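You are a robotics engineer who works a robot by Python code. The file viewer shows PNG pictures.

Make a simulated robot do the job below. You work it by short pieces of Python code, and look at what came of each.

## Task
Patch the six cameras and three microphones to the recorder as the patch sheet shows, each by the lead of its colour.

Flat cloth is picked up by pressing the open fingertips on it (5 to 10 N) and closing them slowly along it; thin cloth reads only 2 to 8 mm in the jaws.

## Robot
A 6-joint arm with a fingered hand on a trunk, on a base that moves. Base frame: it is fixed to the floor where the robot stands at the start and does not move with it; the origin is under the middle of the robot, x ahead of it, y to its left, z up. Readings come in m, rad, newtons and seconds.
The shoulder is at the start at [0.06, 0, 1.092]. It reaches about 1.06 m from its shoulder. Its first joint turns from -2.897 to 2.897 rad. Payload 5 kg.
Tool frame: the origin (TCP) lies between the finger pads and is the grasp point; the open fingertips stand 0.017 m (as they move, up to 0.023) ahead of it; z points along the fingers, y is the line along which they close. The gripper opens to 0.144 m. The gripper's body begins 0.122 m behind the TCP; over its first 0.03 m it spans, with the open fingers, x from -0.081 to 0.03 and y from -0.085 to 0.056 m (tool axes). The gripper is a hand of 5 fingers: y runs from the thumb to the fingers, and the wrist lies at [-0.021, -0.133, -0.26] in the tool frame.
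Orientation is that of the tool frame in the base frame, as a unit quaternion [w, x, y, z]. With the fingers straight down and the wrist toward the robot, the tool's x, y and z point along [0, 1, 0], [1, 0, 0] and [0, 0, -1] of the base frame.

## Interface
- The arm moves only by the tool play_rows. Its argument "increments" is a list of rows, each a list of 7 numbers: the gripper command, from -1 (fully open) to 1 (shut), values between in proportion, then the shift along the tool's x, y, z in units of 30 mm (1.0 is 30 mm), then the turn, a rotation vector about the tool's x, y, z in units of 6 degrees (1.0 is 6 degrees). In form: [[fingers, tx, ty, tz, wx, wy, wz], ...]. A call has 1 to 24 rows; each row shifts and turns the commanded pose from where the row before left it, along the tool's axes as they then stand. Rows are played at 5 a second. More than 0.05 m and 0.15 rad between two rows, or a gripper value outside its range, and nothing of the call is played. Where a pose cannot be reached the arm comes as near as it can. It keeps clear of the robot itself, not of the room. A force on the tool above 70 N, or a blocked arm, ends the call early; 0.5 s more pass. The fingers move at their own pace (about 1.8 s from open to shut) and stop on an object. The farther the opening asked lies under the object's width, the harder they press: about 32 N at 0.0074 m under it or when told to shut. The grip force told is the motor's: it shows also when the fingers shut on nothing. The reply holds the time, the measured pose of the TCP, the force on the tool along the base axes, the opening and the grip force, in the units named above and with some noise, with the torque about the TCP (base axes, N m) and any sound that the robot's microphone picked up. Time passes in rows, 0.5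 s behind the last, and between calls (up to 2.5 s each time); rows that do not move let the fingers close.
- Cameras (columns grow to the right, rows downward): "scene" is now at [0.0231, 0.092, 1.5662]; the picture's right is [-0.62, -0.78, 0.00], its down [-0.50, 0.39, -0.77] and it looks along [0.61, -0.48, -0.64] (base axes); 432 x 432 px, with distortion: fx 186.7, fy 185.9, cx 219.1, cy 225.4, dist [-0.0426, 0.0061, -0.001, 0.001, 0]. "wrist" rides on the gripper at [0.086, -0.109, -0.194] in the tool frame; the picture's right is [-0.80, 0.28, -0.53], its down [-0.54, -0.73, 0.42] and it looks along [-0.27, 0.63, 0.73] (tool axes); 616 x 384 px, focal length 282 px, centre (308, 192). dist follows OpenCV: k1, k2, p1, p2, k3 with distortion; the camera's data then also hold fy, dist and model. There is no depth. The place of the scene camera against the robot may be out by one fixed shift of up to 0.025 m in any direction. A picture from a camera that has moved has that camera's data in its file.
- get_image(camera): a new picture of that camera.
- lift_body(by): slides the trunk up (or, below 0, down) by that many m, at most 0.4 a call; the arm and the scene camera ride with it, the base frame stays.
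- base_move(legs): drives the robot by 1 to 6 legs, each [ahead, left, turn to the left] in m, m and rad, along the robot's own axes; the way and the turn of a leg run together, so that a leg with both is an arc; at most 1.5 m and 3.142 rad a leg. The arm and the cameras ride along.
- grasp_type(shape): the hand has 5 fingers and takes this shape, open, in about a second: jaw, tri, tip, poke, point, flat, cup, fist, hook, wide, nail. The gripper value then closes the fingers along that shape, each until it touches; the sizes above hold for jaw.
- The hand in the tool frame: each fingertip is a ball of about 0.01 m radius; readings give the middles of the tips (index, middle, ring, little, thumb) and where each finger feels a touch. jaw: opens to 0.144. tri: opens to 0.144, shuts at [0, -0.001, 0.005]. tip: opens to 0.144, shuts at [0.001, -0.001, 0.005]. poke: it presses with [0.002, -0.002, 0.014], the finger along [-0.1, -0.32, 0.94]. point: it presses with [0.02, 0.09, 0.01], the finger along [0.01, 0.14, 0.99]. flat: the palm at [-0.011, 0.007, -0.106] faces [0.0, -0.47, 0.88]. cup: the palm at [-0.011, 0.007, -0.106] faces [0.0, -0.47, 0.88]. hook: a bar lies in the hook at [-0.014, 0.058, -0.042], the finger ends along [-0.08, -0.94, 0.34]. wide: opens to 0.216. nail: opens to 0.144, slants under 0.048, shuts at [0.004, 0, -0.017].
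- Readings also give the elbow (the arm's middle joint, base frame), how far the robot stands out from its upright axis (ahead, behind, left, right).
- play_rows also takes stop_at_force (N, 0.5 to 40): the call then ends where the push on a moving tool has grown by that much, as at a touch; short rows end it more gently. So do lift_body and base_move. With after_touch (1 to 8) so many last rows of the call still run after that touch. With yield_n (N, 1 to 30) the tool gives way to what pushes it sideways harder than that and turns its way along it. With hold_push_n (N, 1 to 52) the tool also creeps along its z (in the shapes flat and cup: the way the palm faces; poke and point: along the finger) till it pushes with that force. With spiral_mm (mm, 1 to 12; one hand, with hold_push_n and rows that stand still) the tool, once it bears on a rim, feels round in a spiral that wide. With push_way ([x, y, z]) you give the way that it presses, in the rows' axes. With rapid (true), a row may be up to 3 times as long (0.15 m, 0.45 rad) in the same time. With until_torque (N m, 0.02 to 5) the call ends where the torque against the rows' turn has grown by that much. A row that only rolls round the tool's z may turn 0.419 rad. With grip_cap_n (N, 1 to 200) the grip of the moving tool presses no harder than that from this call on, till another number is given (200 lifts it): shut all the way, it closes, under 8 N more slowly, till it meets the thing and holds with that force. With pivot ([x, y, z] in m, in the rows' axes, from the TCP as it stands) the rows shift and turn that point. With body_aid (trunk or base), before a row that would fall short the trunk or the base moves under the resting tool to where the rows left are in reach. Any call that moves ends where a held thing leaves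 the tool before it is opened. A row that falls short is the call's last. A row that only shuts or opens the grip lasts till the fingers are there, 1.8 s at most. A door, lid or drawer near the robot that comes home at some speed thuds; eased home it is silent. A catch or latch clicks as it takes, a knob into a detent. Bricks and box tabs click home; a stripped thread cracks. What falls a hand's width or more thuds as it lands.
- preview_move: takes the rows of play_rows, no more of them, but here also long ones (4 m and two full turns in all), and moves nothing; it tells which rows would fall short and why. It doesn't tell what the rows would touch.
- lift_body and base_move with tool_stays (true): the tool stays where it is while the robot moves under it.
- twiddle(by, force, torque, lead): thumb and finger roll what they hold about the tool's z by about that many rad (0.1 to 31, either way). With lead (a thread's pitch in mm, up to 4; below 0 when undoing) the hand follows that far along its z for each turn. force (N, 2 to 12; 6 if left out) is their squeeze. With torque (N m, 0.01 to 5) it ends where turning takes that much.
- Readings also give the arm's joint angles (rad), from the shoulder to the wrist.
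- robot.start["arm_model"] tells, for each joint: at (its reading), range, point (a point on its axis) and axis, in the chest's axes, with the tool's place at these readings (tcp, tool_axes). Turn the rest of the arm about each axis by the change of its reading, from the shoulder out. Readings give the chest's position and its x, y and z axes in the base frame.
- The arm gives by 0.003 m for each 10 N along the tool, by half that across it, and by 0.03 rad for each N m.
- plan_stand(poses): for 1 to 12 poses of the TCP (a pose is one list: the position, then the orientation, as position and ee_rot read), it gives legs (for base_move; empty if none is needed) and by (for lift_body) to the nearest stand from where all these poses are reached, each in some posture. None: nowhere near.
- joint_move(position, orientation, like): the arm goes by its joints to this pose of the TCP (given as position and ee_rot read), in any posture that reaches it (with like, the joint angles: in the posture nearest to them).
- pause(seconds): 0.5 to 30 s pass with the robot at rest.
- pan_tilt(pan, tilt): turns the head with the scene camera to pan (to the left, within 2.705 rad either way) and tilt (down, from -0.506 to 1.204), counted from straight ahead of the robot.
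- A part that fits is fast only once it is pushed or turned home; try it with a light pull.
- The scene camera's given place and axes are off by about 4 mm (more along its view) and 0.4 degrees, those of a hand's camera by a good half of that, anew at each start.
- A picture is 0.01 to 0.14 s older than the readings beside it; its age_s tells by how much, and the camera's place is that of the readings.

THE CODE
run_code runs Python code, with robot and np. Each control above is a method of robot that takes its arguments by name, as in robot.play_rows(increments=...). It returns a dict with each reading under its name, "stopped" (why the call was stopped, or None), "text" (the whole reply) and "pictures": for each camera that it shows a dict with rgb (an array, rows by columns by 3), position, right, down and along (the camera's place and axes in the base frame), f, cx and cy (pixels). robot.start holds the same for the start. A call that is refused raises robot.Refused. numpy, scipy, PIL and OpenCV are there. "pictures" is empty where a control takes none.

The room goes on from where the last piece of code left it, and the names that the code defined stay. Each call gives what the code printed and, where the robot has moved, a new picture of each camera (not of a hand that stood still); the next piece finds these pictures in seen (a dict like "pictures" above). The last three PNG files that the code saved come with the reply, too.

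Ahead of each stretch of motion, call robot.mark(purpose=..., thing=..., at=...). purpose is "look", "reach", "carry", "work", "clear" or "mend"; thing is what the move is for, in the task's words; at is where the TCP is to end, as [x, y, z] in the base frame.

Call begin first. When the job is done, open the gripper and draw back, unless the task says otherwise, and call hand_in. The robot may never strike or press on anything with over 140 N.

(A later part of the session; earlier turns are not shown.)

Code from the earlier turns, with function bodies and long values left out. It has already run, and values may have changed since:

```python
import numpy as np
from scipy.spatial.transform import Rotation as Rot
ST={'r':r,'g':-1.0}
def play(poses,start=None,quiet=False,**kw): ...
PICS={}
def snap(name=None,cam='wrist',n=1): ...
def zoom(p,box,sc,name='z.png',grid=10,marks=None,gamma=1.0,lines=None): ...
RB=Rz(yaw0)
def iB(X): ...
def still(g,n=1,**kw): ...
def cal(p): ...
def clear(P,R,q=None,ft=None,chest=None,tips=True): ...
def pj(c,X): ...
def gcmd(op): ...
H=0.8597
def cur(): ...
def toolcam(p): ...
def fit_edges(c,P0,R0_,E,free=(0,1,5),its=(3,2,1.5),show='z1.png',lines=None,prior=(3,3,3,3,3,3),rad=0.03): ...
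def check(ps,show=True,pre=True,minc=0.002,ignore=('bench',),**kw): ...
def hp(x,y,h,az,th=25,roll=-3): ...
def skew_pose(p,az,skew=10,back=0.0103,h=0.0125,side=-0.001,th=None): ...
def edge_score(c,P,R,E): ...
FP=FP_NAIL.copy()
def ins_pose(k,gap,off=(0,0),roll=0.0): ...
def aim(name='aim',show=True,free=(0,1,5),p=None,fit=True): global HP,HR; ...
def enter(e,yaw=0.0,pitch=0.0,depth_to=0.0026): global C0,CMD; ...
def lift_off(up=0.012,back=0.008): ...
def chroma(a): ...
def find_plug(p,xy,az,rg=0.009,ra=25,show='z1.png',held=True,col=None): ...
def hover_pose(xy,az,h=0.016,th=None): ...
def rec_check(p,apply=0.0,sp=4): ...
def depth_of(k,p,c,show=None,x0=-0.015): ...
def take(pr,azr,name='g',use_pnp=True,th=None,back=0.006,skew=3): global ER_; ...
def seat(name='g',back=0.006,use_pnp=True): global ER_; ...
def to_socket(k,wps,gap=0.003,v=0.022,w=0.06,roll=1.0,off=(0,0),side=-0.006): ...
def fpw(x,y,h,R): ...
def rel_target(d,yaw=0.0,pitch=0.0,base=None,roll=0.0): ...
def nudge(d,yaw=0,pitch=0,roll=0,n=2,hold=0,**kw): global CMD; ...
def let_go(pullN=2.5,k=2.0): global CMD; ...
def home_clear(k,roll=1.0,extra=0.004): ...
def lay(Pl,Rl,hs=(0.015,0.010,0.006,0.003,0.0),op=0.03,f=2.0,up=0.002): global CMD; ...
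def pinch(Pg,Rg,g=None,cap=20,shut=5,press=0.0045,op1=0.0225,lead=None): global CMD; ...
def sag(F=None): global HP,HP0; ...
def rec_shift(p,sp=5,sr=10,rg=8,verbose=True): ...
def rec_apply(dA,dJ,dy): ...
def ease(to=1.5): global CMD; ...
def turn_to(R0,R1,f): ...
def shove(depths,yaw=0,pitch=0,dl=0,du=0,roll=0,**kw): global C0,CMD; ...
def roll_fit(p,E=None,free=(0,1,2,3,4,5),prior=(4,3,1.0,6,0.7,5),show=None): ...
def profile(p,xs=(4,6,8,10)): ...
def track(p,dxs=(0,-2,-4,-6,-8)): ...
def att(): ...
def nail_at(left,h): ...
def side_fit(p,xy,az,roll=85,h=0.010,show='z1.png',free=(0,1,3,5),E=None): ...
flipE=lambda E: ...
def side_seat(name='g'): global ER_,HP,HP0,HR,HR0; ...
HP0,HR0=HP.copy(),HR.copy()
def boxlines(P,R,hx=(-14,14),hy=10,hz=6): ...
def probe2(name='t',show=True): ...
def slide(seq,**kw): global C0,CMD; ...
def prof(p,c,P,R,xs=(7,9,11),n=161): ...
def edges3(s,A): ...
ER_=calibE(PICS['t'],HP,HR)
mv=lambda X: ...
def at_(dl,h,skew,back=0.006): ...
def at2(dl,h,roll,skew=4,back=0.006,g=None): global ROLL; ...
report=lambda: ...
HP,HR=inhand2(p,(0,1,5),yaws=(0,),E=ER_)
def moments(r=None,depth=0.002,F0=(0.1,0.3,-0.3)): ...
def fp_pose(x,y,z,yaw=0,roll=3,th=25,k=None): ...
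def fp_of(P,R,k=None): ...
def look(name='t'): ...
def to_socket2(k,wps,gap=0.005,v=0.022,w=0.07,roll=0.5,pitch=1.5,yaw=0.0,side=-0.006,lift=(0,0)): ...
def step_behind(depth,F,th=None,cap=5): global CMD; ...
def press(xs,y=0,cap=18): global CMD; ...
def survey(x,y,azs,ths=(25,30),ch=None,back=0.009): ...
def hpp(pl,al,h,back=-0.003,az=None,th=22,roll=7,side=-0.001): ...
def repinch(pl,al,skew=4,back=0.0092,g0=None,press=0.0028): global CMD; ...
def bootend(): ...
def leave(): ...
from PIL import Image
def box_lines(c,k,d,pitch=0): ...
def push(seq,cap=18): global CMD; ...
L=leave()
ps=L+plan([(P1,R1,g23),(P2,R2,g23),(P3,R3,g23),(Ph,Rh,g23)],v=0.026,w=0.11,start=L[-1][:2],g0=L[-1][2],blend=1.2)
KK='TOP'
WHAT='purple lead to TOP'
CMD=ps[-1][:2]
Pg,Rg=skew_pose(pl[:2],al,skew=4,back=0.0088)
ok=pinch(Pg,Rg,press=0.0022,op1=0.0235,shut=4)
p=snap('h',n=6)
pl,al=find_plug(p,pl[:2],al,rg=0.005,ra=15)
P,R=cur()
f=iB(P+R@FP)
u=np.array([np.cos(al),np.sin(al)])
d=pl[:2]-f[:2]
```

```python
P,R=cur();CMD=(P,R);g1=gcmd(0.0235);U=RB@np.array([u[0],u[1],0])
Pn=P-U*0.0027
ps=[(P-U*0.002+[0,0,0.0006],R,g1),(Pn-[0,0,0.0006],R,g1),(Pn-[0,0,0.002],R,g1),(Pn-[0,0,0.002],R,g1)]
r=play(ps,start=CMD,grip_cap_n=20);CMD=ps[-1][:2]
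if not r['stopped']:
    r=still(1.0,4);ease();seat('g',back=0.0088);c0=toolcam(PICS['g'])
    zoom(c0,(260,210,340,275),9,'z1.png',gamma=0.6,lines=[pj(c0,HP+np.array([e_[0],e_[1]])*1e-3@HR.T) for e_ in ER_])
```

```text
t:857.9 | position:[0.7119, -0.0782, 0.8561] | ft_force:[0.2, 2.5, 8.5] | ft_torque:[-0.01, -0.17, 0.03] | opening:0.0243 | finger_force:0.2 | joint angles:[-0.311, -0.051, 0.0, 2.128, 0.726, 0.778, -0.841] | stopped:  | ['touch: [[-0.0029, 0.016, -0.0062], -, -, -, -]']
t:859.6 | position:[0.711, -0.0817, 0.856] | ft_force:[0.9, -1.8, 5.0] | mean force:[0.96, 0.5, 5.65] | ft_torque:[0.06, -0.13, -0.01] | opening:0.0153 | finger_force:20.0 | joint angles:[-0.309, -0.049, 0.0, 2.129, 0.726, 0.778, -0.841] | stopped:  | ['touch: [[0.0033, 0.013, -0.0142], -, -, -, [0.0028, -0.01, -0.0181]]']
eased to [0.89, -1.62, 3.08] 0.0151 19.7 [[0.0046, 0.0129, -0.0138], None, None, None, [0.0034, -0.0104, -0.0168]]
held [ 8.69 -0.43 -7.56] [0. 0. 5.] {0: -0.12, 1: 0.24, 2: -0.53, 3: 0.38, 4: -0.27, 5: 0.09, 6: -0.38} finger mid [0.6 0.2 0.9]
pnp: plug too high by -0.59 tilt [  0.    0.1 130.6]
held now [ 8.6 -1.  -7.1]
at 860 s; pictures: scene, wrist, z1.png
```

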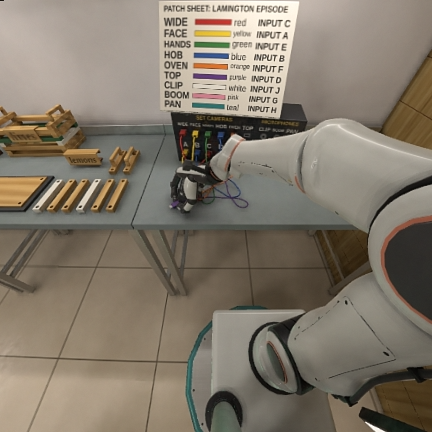

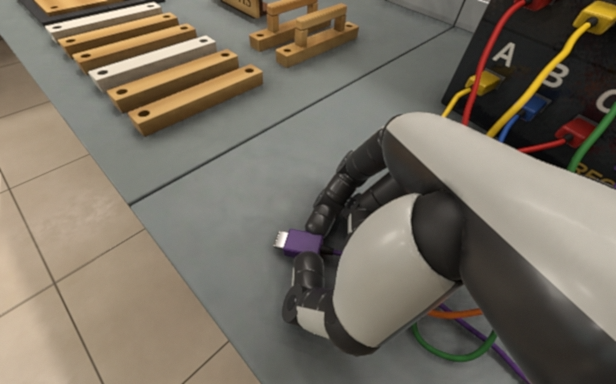

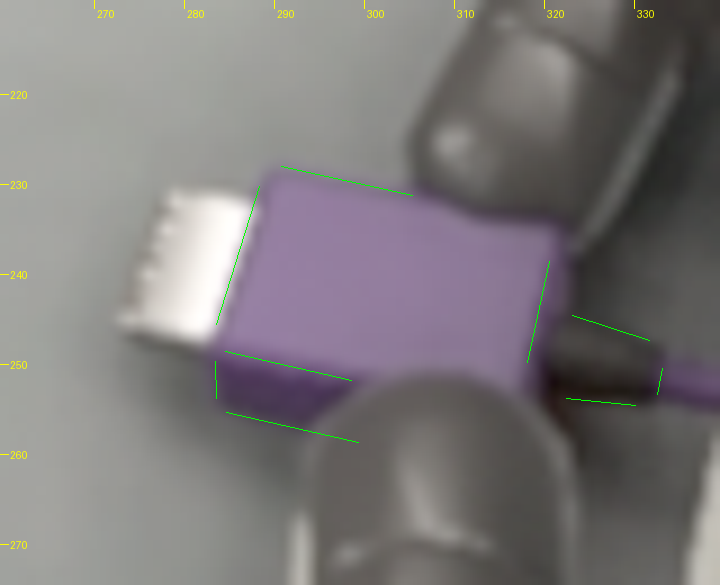

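```python
sag()
W=[hp(0.668,0.105,0.045,92,30,1.5),hp(0.655,0.02,0.075,58,30,1.5),hp(0.68,-0.09,0.115,22,30,1.5),hp(0.77,-0.125,0.14,-4,29,1)]
ps=to_socket2('TOP',W,roll=-1.5,pitch=3,yaw=2.0,side=-0.008,lift=(-0.014,-0.008),v=0.026,w=0.10)
home_clear('TOP');print(fp_of(*ps[-1][:2]))
check(ps)
for i,(P,R,g) in enumerate(ps): print(i,np.round(iB(P+R@FP)-[0,0,H],3))
```

```text
at home TOP {'rec': 0.008, 'sheet': 0.024} 9.357629815133822e-14
(array([-36.2,   0.1,   9.1]), array([-2.2, -0.3, 26.8]))
34 rows; ikerr 0.0 max dq 0.3 end q [-0.41  0.32  1.34 -1.38  1.88  1.77] {'bench': (0.006, 0), 'rec': (0.025, 33), 'sheet': (0.04, 33)}
would fall short: row 8, 9, 10, 11, 12, 13, 14, 15, 16, 17, 18, 19 (row 8: the arm would meet the robot's body; short by 0.013 m and 0.087 rad; another posture of the arm reaches the last pose; with body_aid the robot looks for a place from which the rows are in reach)
fingertips at the last pose, as now bent (base frame): [[0.82, -0.388, 1.001], [0.789, -0.349, 1.054], [0.768, -0.335, 1.051], [0.753, -0.325, 1.05], [0.833, -0.356, 1.002]]
NOT OK
0 [0.704 0.129 0.017]
1 [0.7   0.127 0.024]
2 [0.695 0.124 0.033]
3 [0.689 0.12  0.04 ]
4 [0.683 0.116 0.043]
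5 [0.678 0.113 0.044]
6 [0.674 0.109 0.044]
7 [0.669 0.104 0.046]
8 [0.666 0.093 0.049]
9 [0.664 0.08  0.054]
10 [0.662 0.066 0.059]
11 [0.66  0.052 0.064]
12 [0.658 0.038 0.069]
13 [0.657 0.023 0.074]
14 [0.658 0.007 0.08 ]
15 [ 0.662 -0.01   0.086]
16 [ 0.665 -0.027  0.092]
17 [ 0.669 -0.044  0.098]
18 [ 0.673 -0.061  0.104]
19 [ 0.678 -0.078  0.111]
20 [ 0.688 -0.091  0.117]
21 [ 0.705 -0.1    0.122]
22 [ 0.725 -0.107  0.127]
23 [ 0.744 -0.115  0.133]
24 [ 0.765 -0.121  0.138]
25 [ 0.787 -0.123  0.142]
26 [ 0.813 -0.121  0.145]
27 [ 0.838 -0.118  0.148]
28 [ 0.863 -0.115  0.149]
29 [ 0.883 -0.112  0.148]
30 [ 0.891 -0.109  0.146]
31 [ 0.896 -0.11   0.144]
32 [ 0.899 -0.111  0.144]
33 [ 0.899 -0.111  0.144]
at 860 s; pictures: scene, wrist
```

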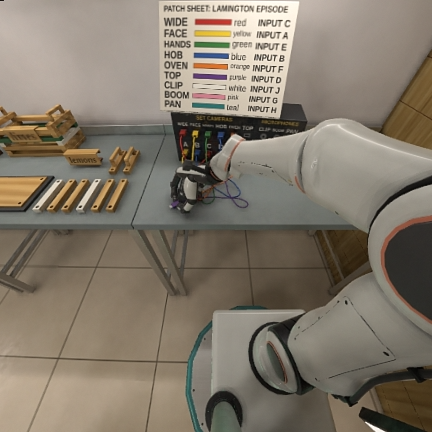

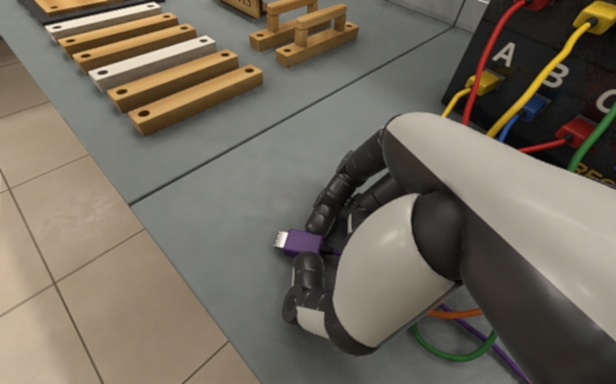

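```python
for W in ([hp(0.688,0.115,0.045,88,30,1.5),hp(0.682,0.075,0.06,52,30,1.5),hp(0.665,0.0,0.085,22,30,1.5),hp(0.685,-0.09,0.115,6,30,1.5),hp(0.77,-0.125,0.14,-6,29,1)],
          [hp(0.70,0.115,0.045,88,30,1.5),hp(0.695,0.085,0.06,52,30,1.5),hp(0.675,0.02,0.08,22,30,1.5),hp(0.685,-0.09,0.115,6,30,1.5),hp(0.77,-0.125,0.14,-6,29,1)]):
    ps=to_socket2('TOP',W,roll=-1.5,pitch=3,yaw=2.0,side=-0.008,lift=(-0.008,-0.004),v=0.028,w=0.11)
    ok=check(ps)
    if ok: break
print(ok,len(ps))
```

```text
34 rows; ikerr 0.0 max dq 0.39 end q [-0.41  0.32  1.34 -1.38  1.88  1.77] {'bench': (0.006, 0), 'rec': (0.025, 33), 'sheet': (0.04, 33)}
True 34
at 860 s; pictures: scene, wrist
```

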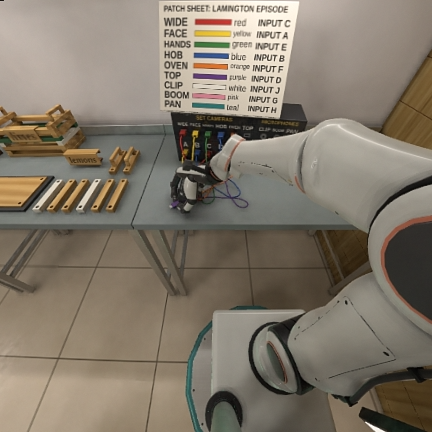

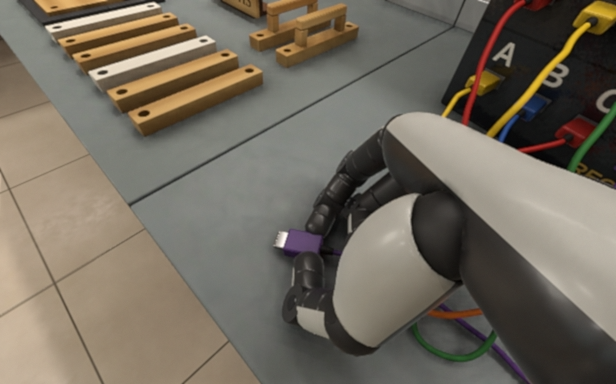

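```python
robot.mark(purpose='carry',thing=WHAT,at=ps[-1][0].tolist())
r=play(ps[:23],start=CMD);CMD=ps[22][:2] if not r['stopped'] else cur()
pm=robot.get_image(camera='scene')['pictures']['scene'];zoom(pm,(160,120,290,235),8,'z1.png',gamma=0.8)
if not r['stopped'] and np.linalg.norm(r['ft_force'])<2.2:
    r=play(ps[23:],start=CMD);CMD=ps[-1][:2]
    e,ang=aim()
```

```text
t:865.4 | position:[0.649, -0.3027, 0.961] | ft_force:[-0.9, -0.1, 0.7] | ft_torque:[-0.01, -0.01, 0.01] | opening:0.0138 | finger_force:9.1 | joint angles:[-0.627, -0.305, 0.0, 2.1, -1.3, 1.662, 1.981] | stopped:  | ['touch: [[0.0043, 0.0098, -0.0144], -, -, -, [0.0028, -0.0096, -0.017]]']
t:868.1 | position:[0.8307, -0.3752, 0.9852] | ft_force:[-1.3, 0.4, 1.5] | ft_torque:[0.08, -0.05, 0.06] | opening:0.0137 | finger_force:16.9 | joint angles:[-0.41, 0.323, 0.0, 1.342, -1.377, 1.868, 1.773] | stopped:  | ['touch: [[0.004, 0.0095, -0.0162], -, -, -, [0.0025, -0.0101, -0.0177]]']
in hand [ 0.6  1.5 -0. ] [ 0.  -7.6  4.5] {0: -0.08, 1: 0.15, 2: 0.02, 3: 0.55, 4: -0.44, 5: -0.03, 6: 0.01, 7: -0.13, 8: 0.69} score [40.8]
in hand [ 0.2  1.5 -0. ] [0.  0.  0.8] {0: 0.01, 1: 0.46, 2: 0.23, 3: 0.54, 4: -0.54, 5: -0.17, 6: 0.13, 7: -0.13, 8: -0.16} score [36.6, 36.5]
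tip [-4.   1.5 -1. ] ang [-1.8  3.2  3.1] | by reading [-3.6  1.6 -1.6] | by cmd [-4.8  1.8 -0.1] F [-1.3 -0.2  1.5] op 0.0137 thumb x 0.0023
at 868 s; pictures: scene, wrist, z1.png, z2.png
```

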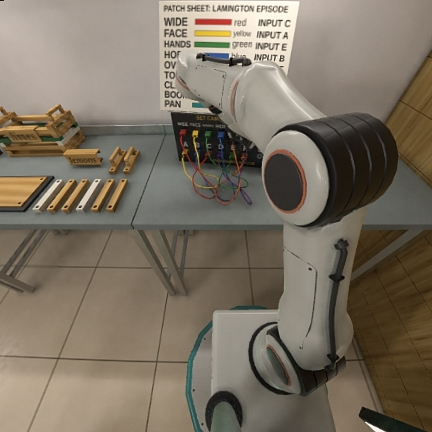

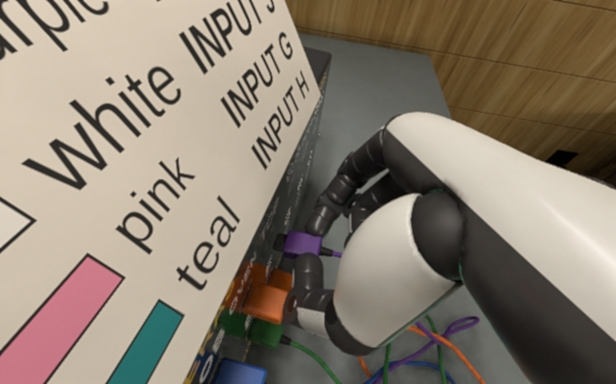

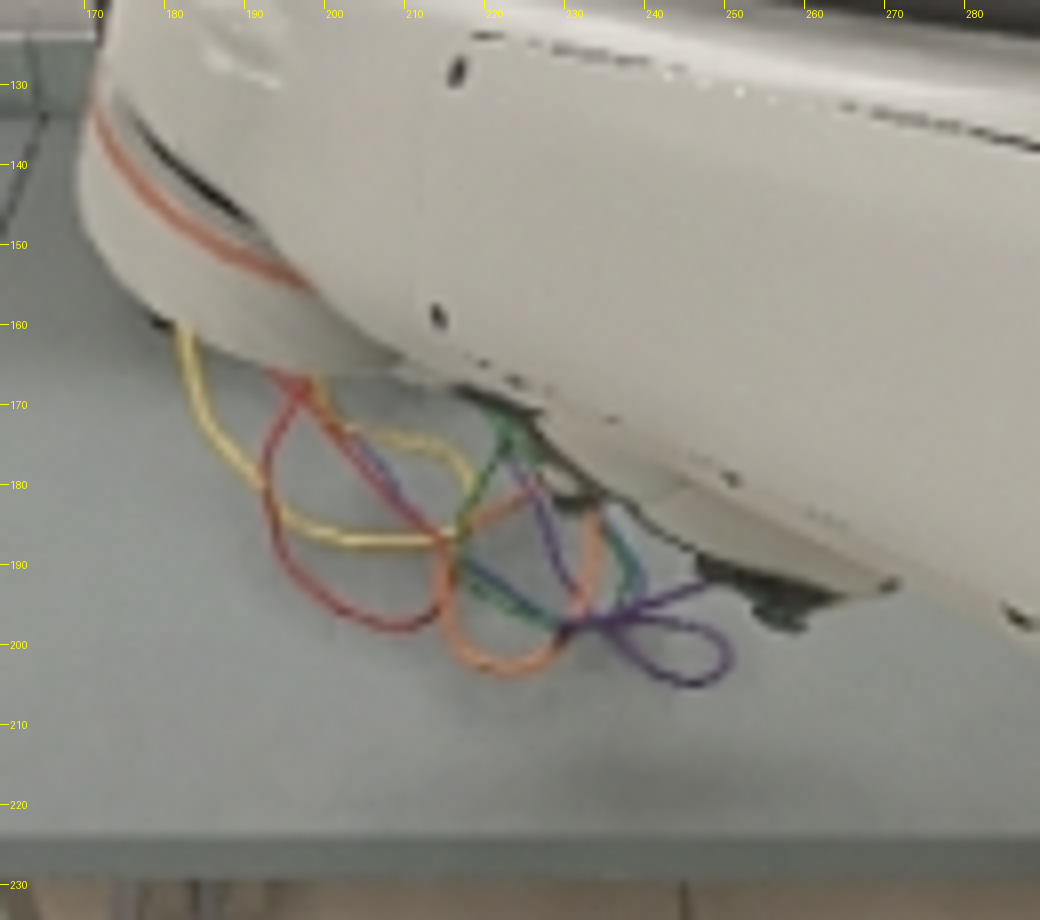

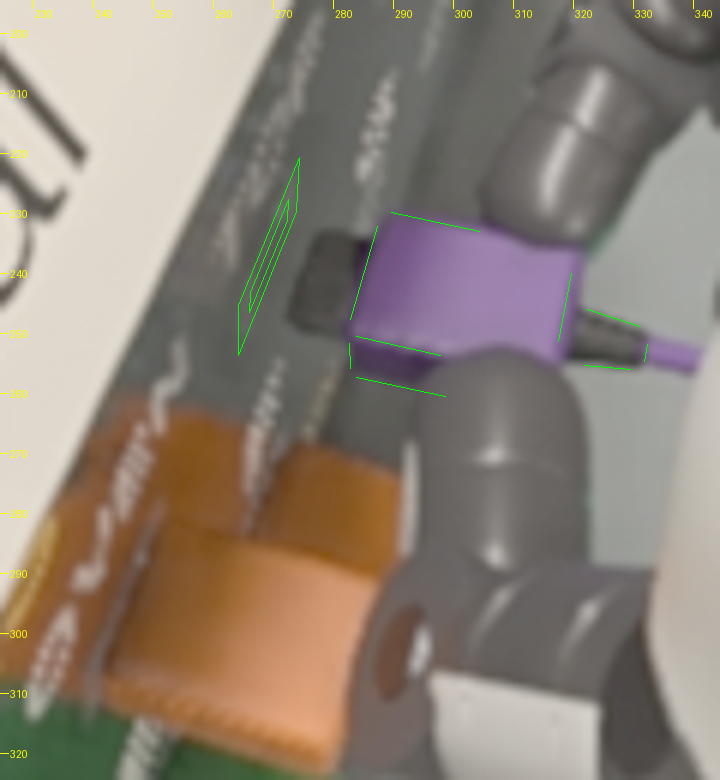

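```python
p=snap('aim',n=16);c0=toolcam(p)
ims=[zoom(toolcam(PICS['g']),(265,220,340,270),10,None,gamma=0.6,lines=[pj(c0,HP0+np.array([e_[0],e_[1]])*1e-3@HR0.T) for e_ in ER_])]
for free in ((0,1,4,5),(0,1,2,3,4,5)):
    P_,R_,info=fit_edges(c0,HP,HR,ER_,free=free,show=None,its=(2,1.5,1.2),prior=(3,3,1.0,1.0,3,3))
    print(free,np.round(HR0.T@(P_-HP0)*1000,1),np.round(np.degrees(Rot.from_matrix(HR0.T@R_).as_rotvec()),1),info,edge_score(c0,P_,R_,ER_))
ims.append(zoom(c0,(265,220,340,270),10,None,gamma=0.6,lines=[pj(c0,P_+np.array([e_[0],e_[1]])*1e-3@R_.T) for e_ in ER_]))
ims.append(zoom(c0,(265,220,340,270),10,None,gamma=0.6));ims.append(zoom(toolcam(PICS['g']),(265,220,340,270),10,None,gamma=0.6))
im=Image.new('RGB',(1500,1000))
for k,(a,b) in zip((0,1,3,2),((0,0),(750,0),(0,500),(750,500))): im.paste(ims[k],(a,b))
im.save('z1.png');print(ST['r']['fingertips'])
```

```text
(0, 1, 4, 5) [ 0.6  1.5 -0. ] [ 0.1 -7.4  4.4] {0: -0.07, 1: 0.11, 2: 0.03, 3: 0.57, 4: -0.41, 5: -0.04, 6: 0.02, 7: -0.16, 8: 0.69} 40.914219282744895
(0, 1, 2, 3, 4, 5) [ 0.6  1.1 -0.4] [-1.7 -7.5  4. ] {0: -0.18, 1: 0.1, 2: 0.07, 3: 0.29, 4: -0.38, 5: -0.02, 6: -0.01, 7: -0.01, 8: 0.74} 41.962305094764595
[[0.0048, 0.0168, -0.0154], [-0.0122, -0.003, -0.0836], [-0.0361, -0.0063, -0.0928], [-0.0519, -0.0077, -0.0998], [0.0023, -0.0185, -0.0176]]
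at 868 s; pictures: z1.png
```

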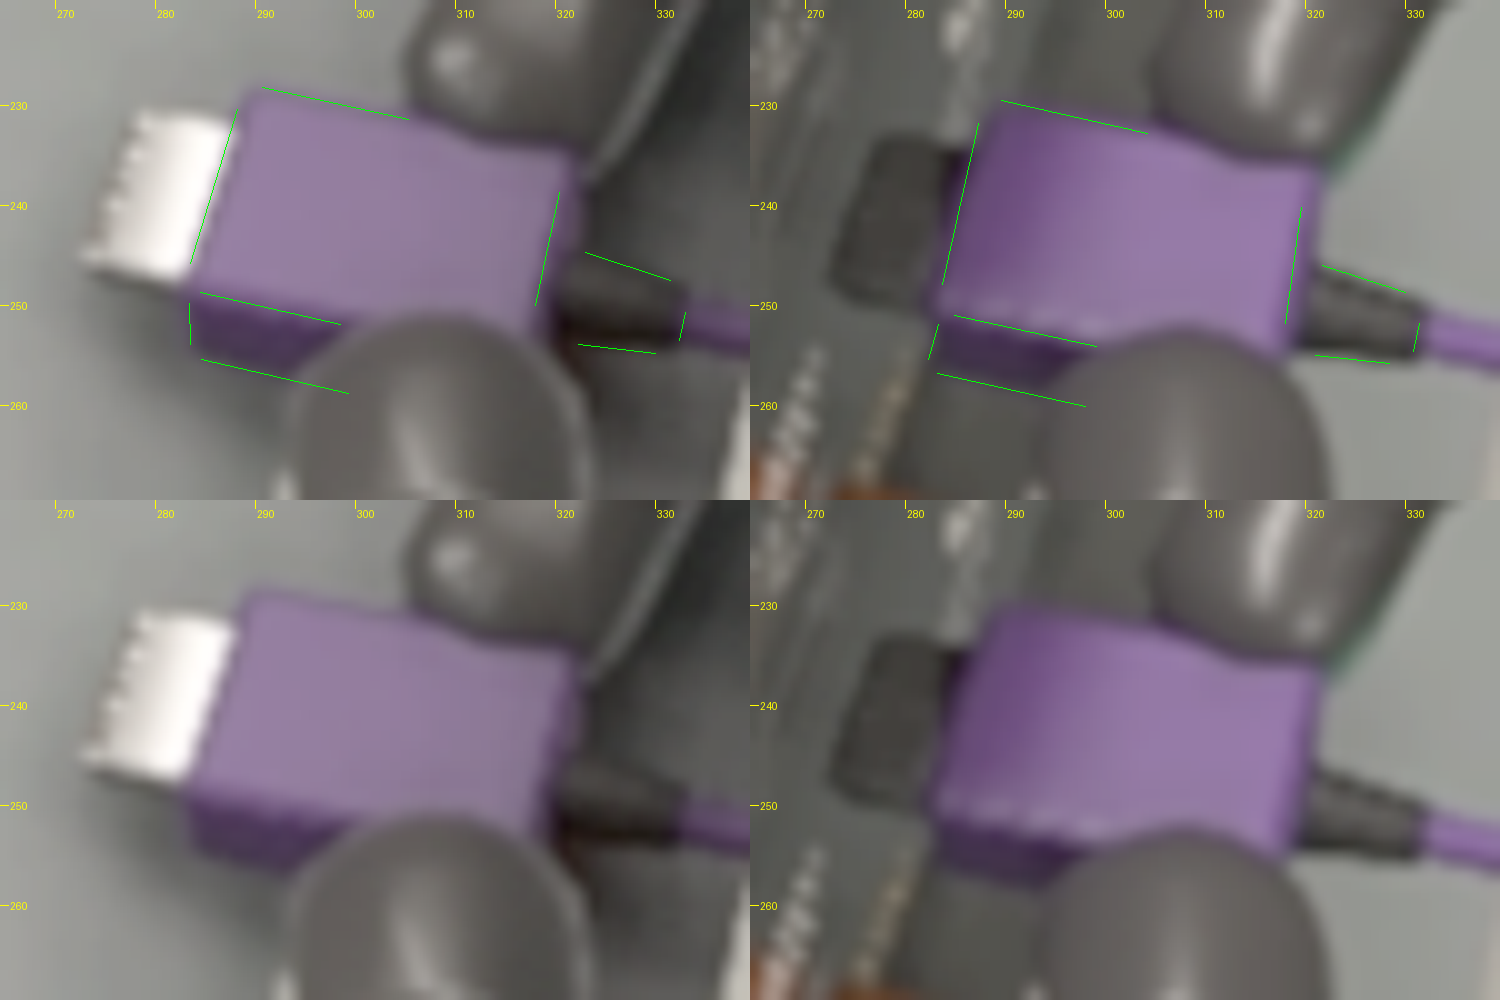

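```python
o=enter(np.array([-0.0040,0.0022,-0.0007]),yaw=0.0,depth_to=0.0036);moments();print(ST['r']['finger_force'],ST['r']['touch'],fp_of(*CMD));att()
```

```text
F [-6.9 -1.4  2.4] tip [1.6 1.1 0.3] yaw 7.7 FP [-28.7  -2.7   9.5] read [-28.   -1.9   8.4] | slip [-0.9  0.2  0. ] 4.6 (35) thumb x 0.0015 T [ 0.15 -0.04  0.17] [] 
   moments at the slot [0.129 0.088 0.194]
19.9 [[0.0033, 0.0095, -0.0142], None, None, None, [0.0009, -0.016, -0.0156]] (array([-28.6,  -2.1,   9.8]), array([-2.2, -0.3, 26.8]))
  fit [-0.6  0.6 -1.7] [-3.1 -1.2  5.3] {0: -0.08, 1: 0.66, 2: -0.13, 3: 0.19, 4: -0.55, 5: -0.07, 6: 0.04, 7: 0.04, 8: 0.19} 38.5
   plug vs slot [-4.6  1.8  7.8] hand [-1.7  3.   2.3]
at 870 s; pictures: scene, wrist, z1.png
```

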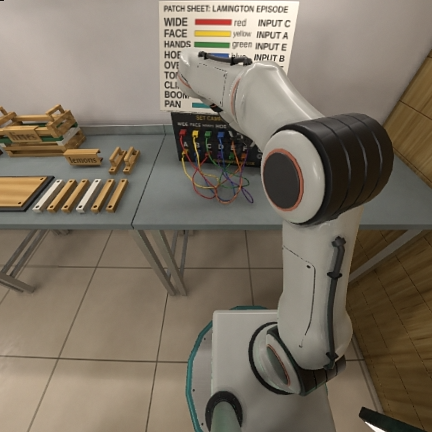

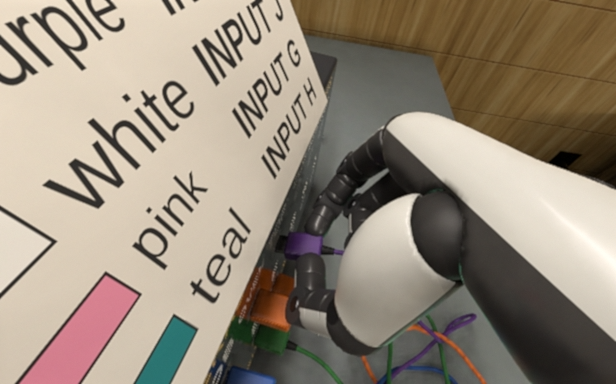

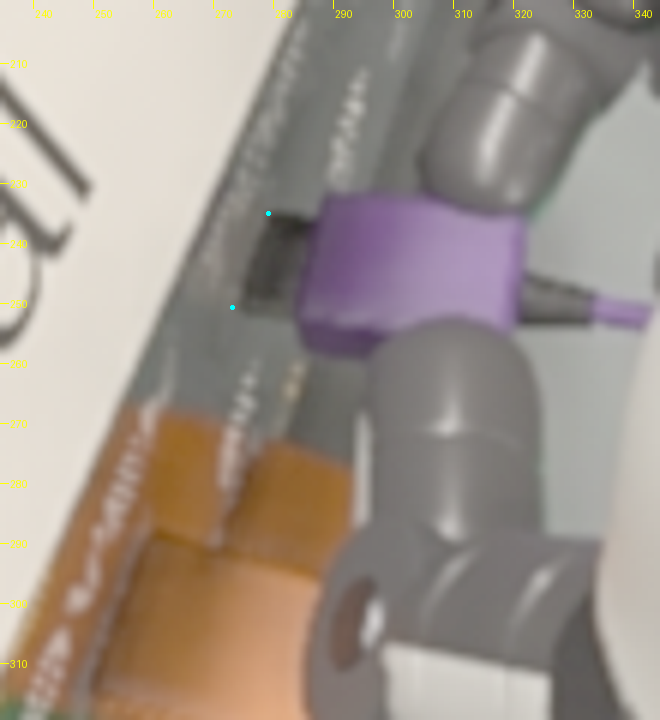

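```python
o=slide([(3.4,0,0.2,-0.3,1,1.5),(3.6,0,0.3,-0.8,2,3),(4.2,-0.1,0.3,-1.3,2.5,3.5),(5,-0.2,0.2,-1.6,2.5,3.0),(5.6,-0.2,0.1,-1.6,2.5,2.3),(5.6,-0.2,0.1,-1.6,2.5,2.3),(5.6,-0.2,0.1,-1.6,2.5,2.3)]);moments();print(fp_of(*CMD));att()
```

```text
F [-8.8  0.1  1.8] tip [ 2.4  0.9 -0.4] yaw 5.9 FP [-27.   -2.3  10. ] read [-25.5  -2.3   9.9] | slip [-1.4  0.1  0. ] 4.7 (28) thumb x 0.0015 T [ 0.08 -0.13  0.08] [] 
   grip 19.6 0.0131 [0.0055, 0.0168, -0.0149] [0.0015, -0.0181, -0.0187]
   moments at the slot [ 0.075 -0.017  0.059]
(array([-26.2,  -1.8,  11.2]), array([-3.9,  1.9, 24.2]))
  fit [-1.6  1.2 -0.3] [-3.9 -5.8  7.8] {0: -0.01, 1: 0.07, 2: 0.05, 3: 0.04, 5: -0.12, 6: 0.07, 7: 0.08, 8: 0.01} 35.0
   plug vs slot [-2.6 -0.2  8.4] hand [0.9 5.7 0.5]
at 871 s; pictures: scene, wrist, z1.png
```

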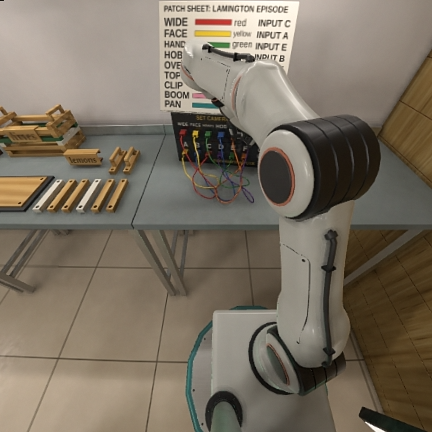

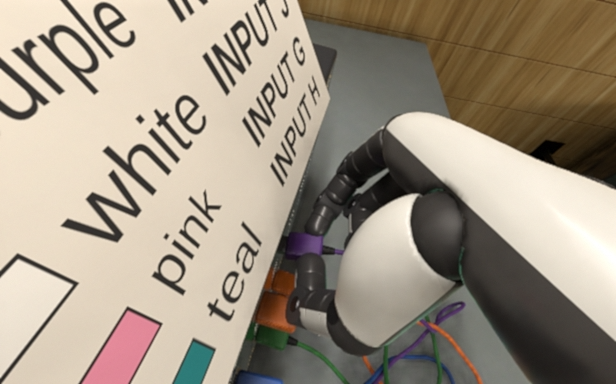

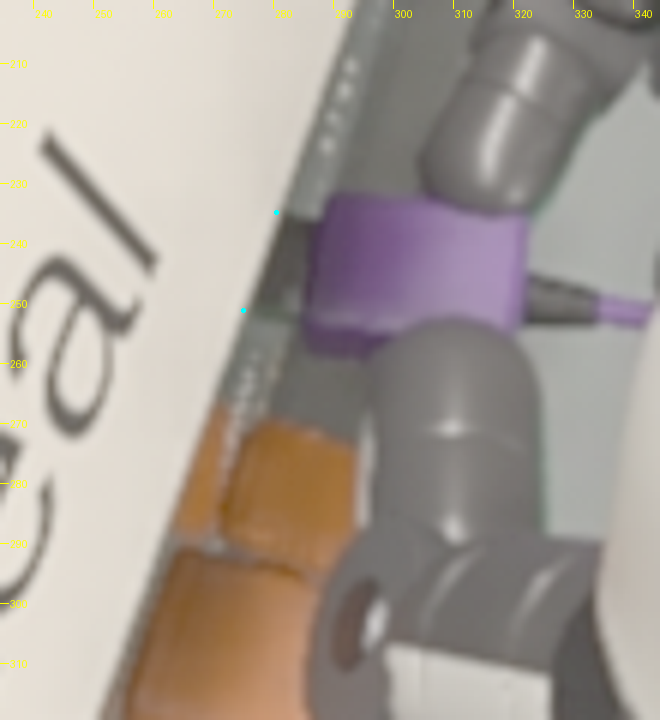

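```python
print({k:round(v,3) for k,v in clear(*CMD).items() if v<0.05})
o=slide([(5.2,0.6,0,-0.4,0,0),(5.2,1.3,0,-0.8,-0.2,-0.3),(5.6,1.8,0,-1.2,-0.4,-0.7),(6.4,1.8,0,-1.2,-0.5,-1.0),(6.4,1.8,0,-1.2,-0.5,-1.0),(6.4,1.8,0,-1.2,-0.5,-1.0)]);moments();print(fp_of(*CMD));att()
print({k:round(v,3) for k,v in clear(*CMD).items() if v<0.05})
```

```text
{'rec': 0.014, 'sheet': 0.026}
F [-12.4  -2.9   2.9] tip [4.7 1.8 0.3] yaw 3.8 FP [-25.    0.2  10.3] read [-25.3  -0.    9.8] | slip [-1.3 -0.4  0. ] 3.6 (29) thumb x 0.0016 T [ 0.12 -0.13  0.06] [] 
   grip 20.3 0.0133 [0.0055, 0.0168, -0.0149] [0.0016, -0.0181, -0.0179]
   moments at the slot [0.091 0.031 0.119]
(array([-25.5,   0.8,  11. ]), array([-5.1,  0.9, 24.8]))
  fit [-1.4  0.9 -0.1] [-3.9 -4.8  6.5] {0: -0.16, 1: 0.1, 2: 0.1, 3: 0.12, 4: -0.65, 5: -0.06, 6: 0.03, 7: -0.02, 8: 0.04} 35.2
   plug vs slot [-3.7 -0.1  6. ] hand [-0.1  4.7 -0.6]
{'rec': 0.014, 'sheet': 0.025}
at 872 s; pictures: scene, wrist, z1.png
```

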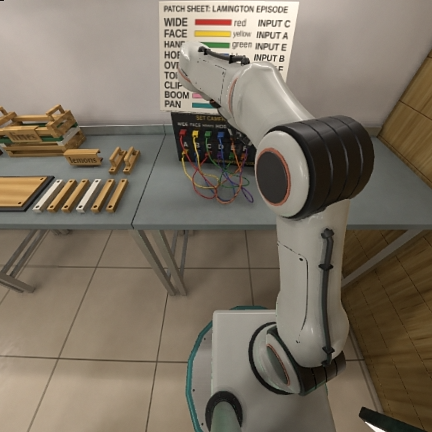

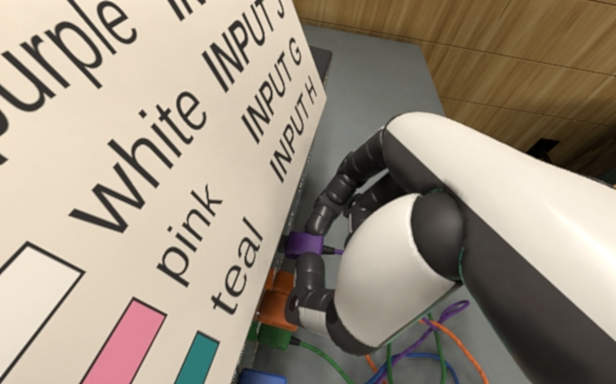

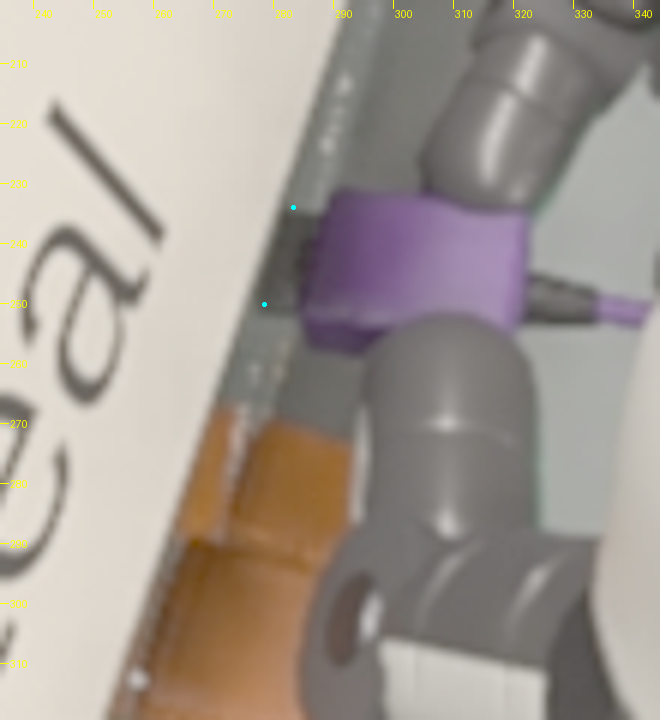

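```python
p=snap('t',n=12);c=cal(p)
zoom(c,(240,215,335,330),8,'z1.png',gamma=0.5,lines=box_lines(c,'OVEN',8.5,2)+box_lines(c,'TOP',4.5,0)+box_lines(c,'F',8.5,2))
```

```text
at 872 s; pictures: z1.png
```

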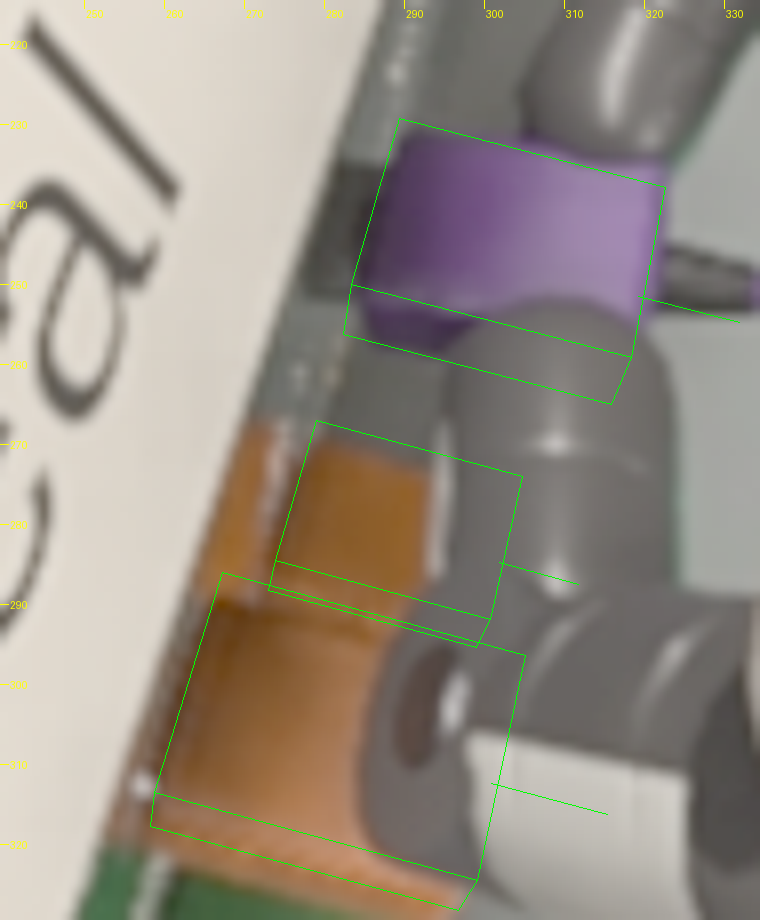

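```python
o=slide([(5.6,0.2,0,0,0,1.5),(5.2,0.7,0.2,-0.2,0,3),(5.4,1.2,0.3,-0.3,0,3.8),(6.0,1.3,0.3,-0.3,0,3),(6.4,1.2,0.3,-0.3,0,1.8),(6.6,1.1,0.3,-0.3,0,1.0),(6.6,1.1,0.3,-0.3,0,1.0),(6.6,1.1,0.3,-0.3,0,1.0)]);moments();print(fp_of(*CMD))
p=snap('t',n=12);c=cal(p)
zoom(c,(240,215,335,330),8,'z1.png',gamma=0.5,lines=box_lines(c,'OVEN',8.5,2)+box_lines(c,'TOP',4.5,0)+box_lines(c,'F',8.5,2))
```

```text
F [-12.5  -4.7   1.4] tip [4.5 0.9 0.8] yaw 2.0 FP [-25.2   0.6  10.7] read [-26.1   1.1  10.9] | slip [-1.4 -1.  -0. ] 2.3 (30) thumb x 0.0016 T [-0.02 -0.14  0.01] [] 
   grip 20.2 0.0138 [0.0048, 0.016, -0.0163] [0.0016, -0.0181, -0.0179]
   moments at the slot [-0.046 -0.037  0.134]
(array([-25.3,   1.9,  11.2]), array([-5.4,  1.9, 24.7]))
at 874 s; pictures: scene, wrist, z1.png
```

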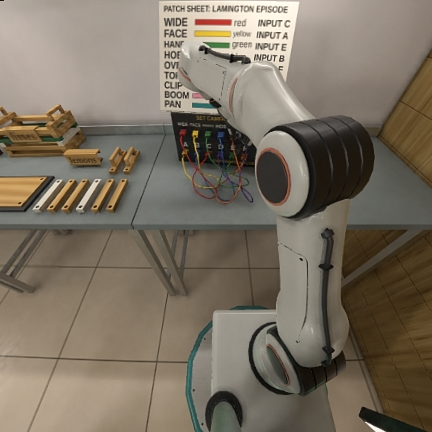

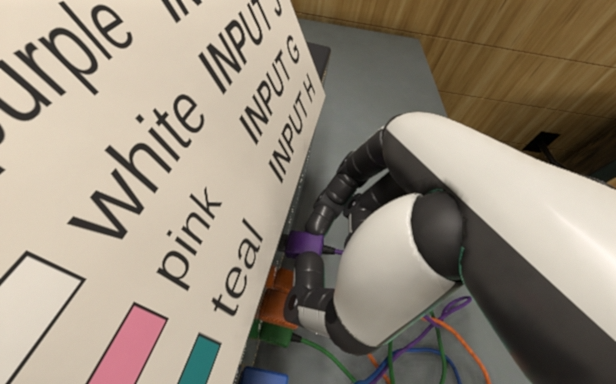

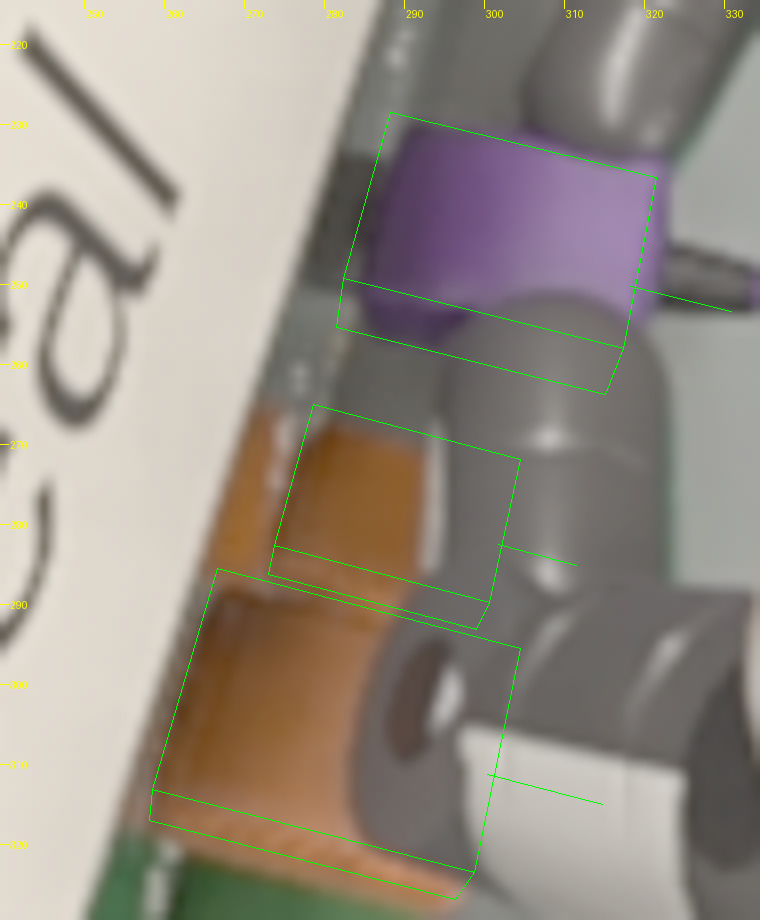

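```python
def seeit(d=4.5,nb=('OVEN','F')):
    p=snap('t',n=12);c=cal(p)
    zoom(c,(240,215,335,330),8,'z1.png',gamma=0.5,lines=sum([box_lines(c,k,8.5,2) for k in nb],[])+box_lines(c,KK,d,0))
o=slide([(6.4,-0.6,0,0.3,-0.4,-0.2),(6.4,-1.2,-0.1,0.6,-0.9,-0.4),(6.7,-1.6,-0.2,0.8,-1.4,-0.5),(7.0,-1.7,-0.2,0.8,-1.6,-0.5),(7.0,-1.7,-0.2,0.8,-1.6,-0.5),(7.0,-1.7,-0.2,0.8,-1.6,-0.5)]);moments();print(fp_of(*CMD));seeit()
```

```text
F [-11.8   0.6   2.6] tip [2.9 1.5 2.4] yaw 4.5 FP [-26.9  -0.3  11.5] read [-25.8   0.4  10.1] | slip [-1.5 -0.5 -0. ] 3.9 (32) thumb x 0.0016 T [ 0.01 -0.16  0.07] [] 
   grip 20.3 0.0141 [0.0048, 0.016, -0.0163] [0.0016, -0.0176, -0.0188]
   moments at the slot [ 0.011 -0.018  0.057]
(array([-25.2,  -0.2,  10.2]), array([-4.5,  1.6, 26.3]))
at 875 s; pictures: scene, wrist, z1.png
```

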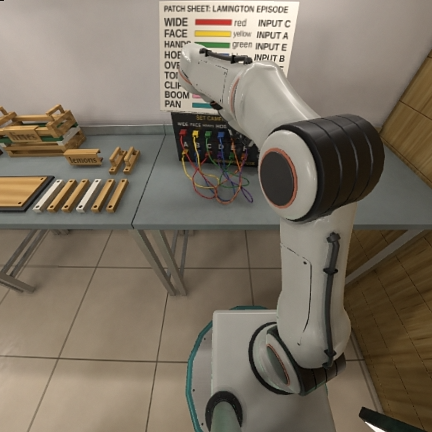

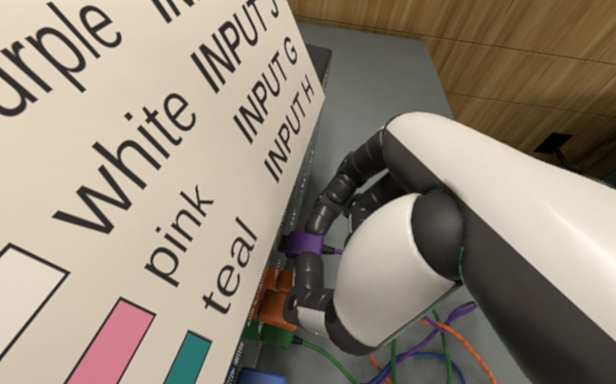

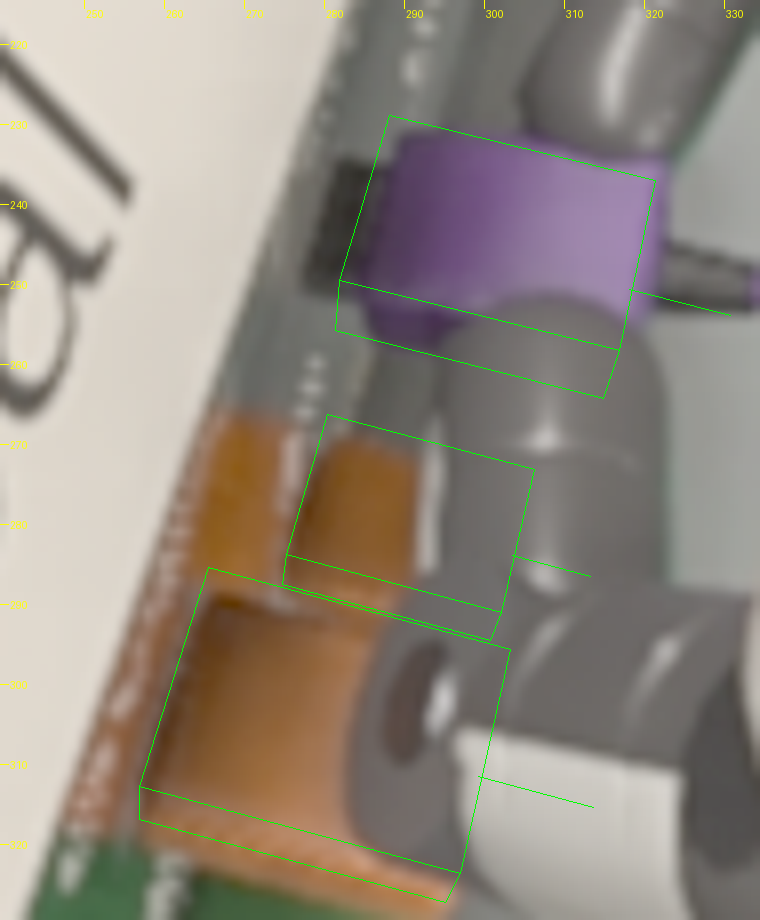

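```python
o=slide([(6.6,0,-0.2,0,-0.8,0.2),(6.6,0,-0.4,0,-1.6,0.4),(7.0,0.1,-0.6,0,-2.4,0.6),(7.4,0.1,-0.7,0,-2.8,0.6),(7.4,0.1,-0.7,0,-2.8,0.6),(7.4,0.1,-0.7,0,-2.8,0.6)]);moments();print(fp_of(*CMD));seeit()
```

```text
F [-9.4  0.2  3.9] tip [ 2.9  1.1 -0.8] yaw 4.2 FP [-27.2  -0.5   7. ] read [-26.4  -0.2   7.2] | slip [-1.6 -0.7  0. ] 3.4 (34) thumb x 0.0037 T [ 0.06 -0.15  0.07] [] 
   grip 19.8 0.0142 [0.0048, 0.016, -0.0163] [0.0037, -0.0178, -0.0192]
   moments at the slot [0.057 0.03  0.068]
(array([-25.2,  -0.2,   7.9]), array([-4.4,  2.4, 29.1]))
at 877 s; pictures: scene, wrist, z1.png
```

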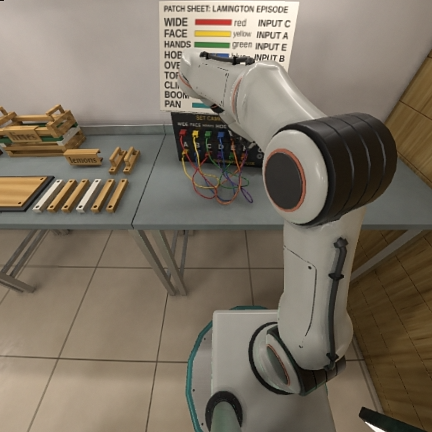

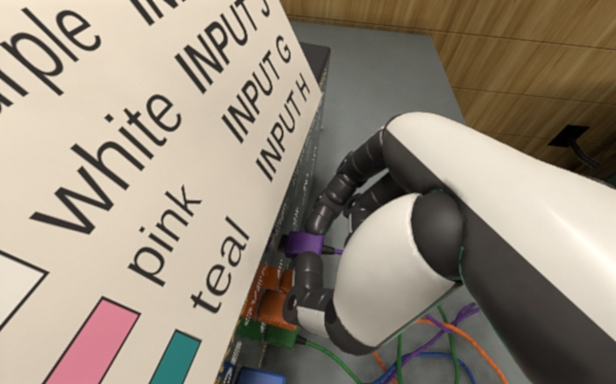

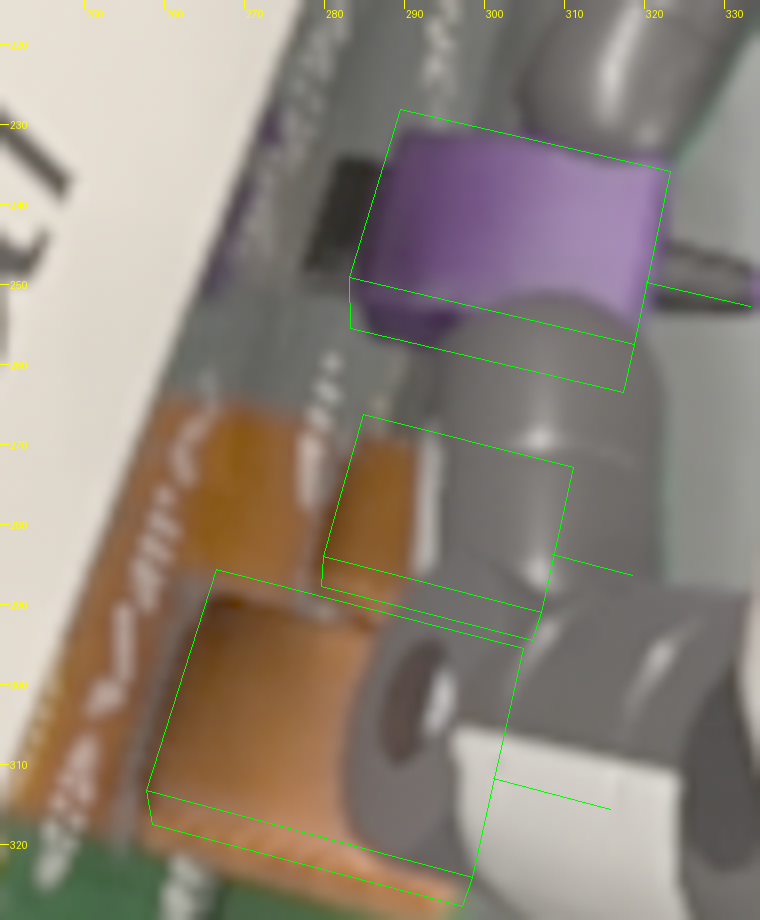

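```python
o=slide([(7.2,0,0.2,0,0.5,-0.9),(7.2,0,0.4,0,1.0,-1.8),(7.4,0,0.6,0,1.4,-2.7),(7.7,0,0.7,0,1.6,-3.5),(7.9,0,0.7,0,1.6,-3.8),(7.9,0,0.7,0,1.6,-3.8),(7.9,0,0.7,0,1.6,-3.8)]);moments();print(fp_of(*CMD));seeit()
```

```text
F [-12.1   0.6   4. ] tip [3.9 1.3 1.2] yaw 3.6 FP [-26.6   0.4   9.8] read [-25.7   1.2  10.2] | slip [-1.1 -0.8  0. ] 2.5 (34) thumb x 0.0032 T [ 0.22 -0.13  0.09] [] 
   grip 20.3 0.014 [0.0048, 0.016, -0.0163] [0.0032, -0.0187, -0.0182]
   moments at the slot [0.218 0.035 0.082]
(array([-24.5,   0.4,   9.6]), array([-4.4, -1.5, 27.8]))
at 878 s; pictures: scene, wrist, z1.png
```

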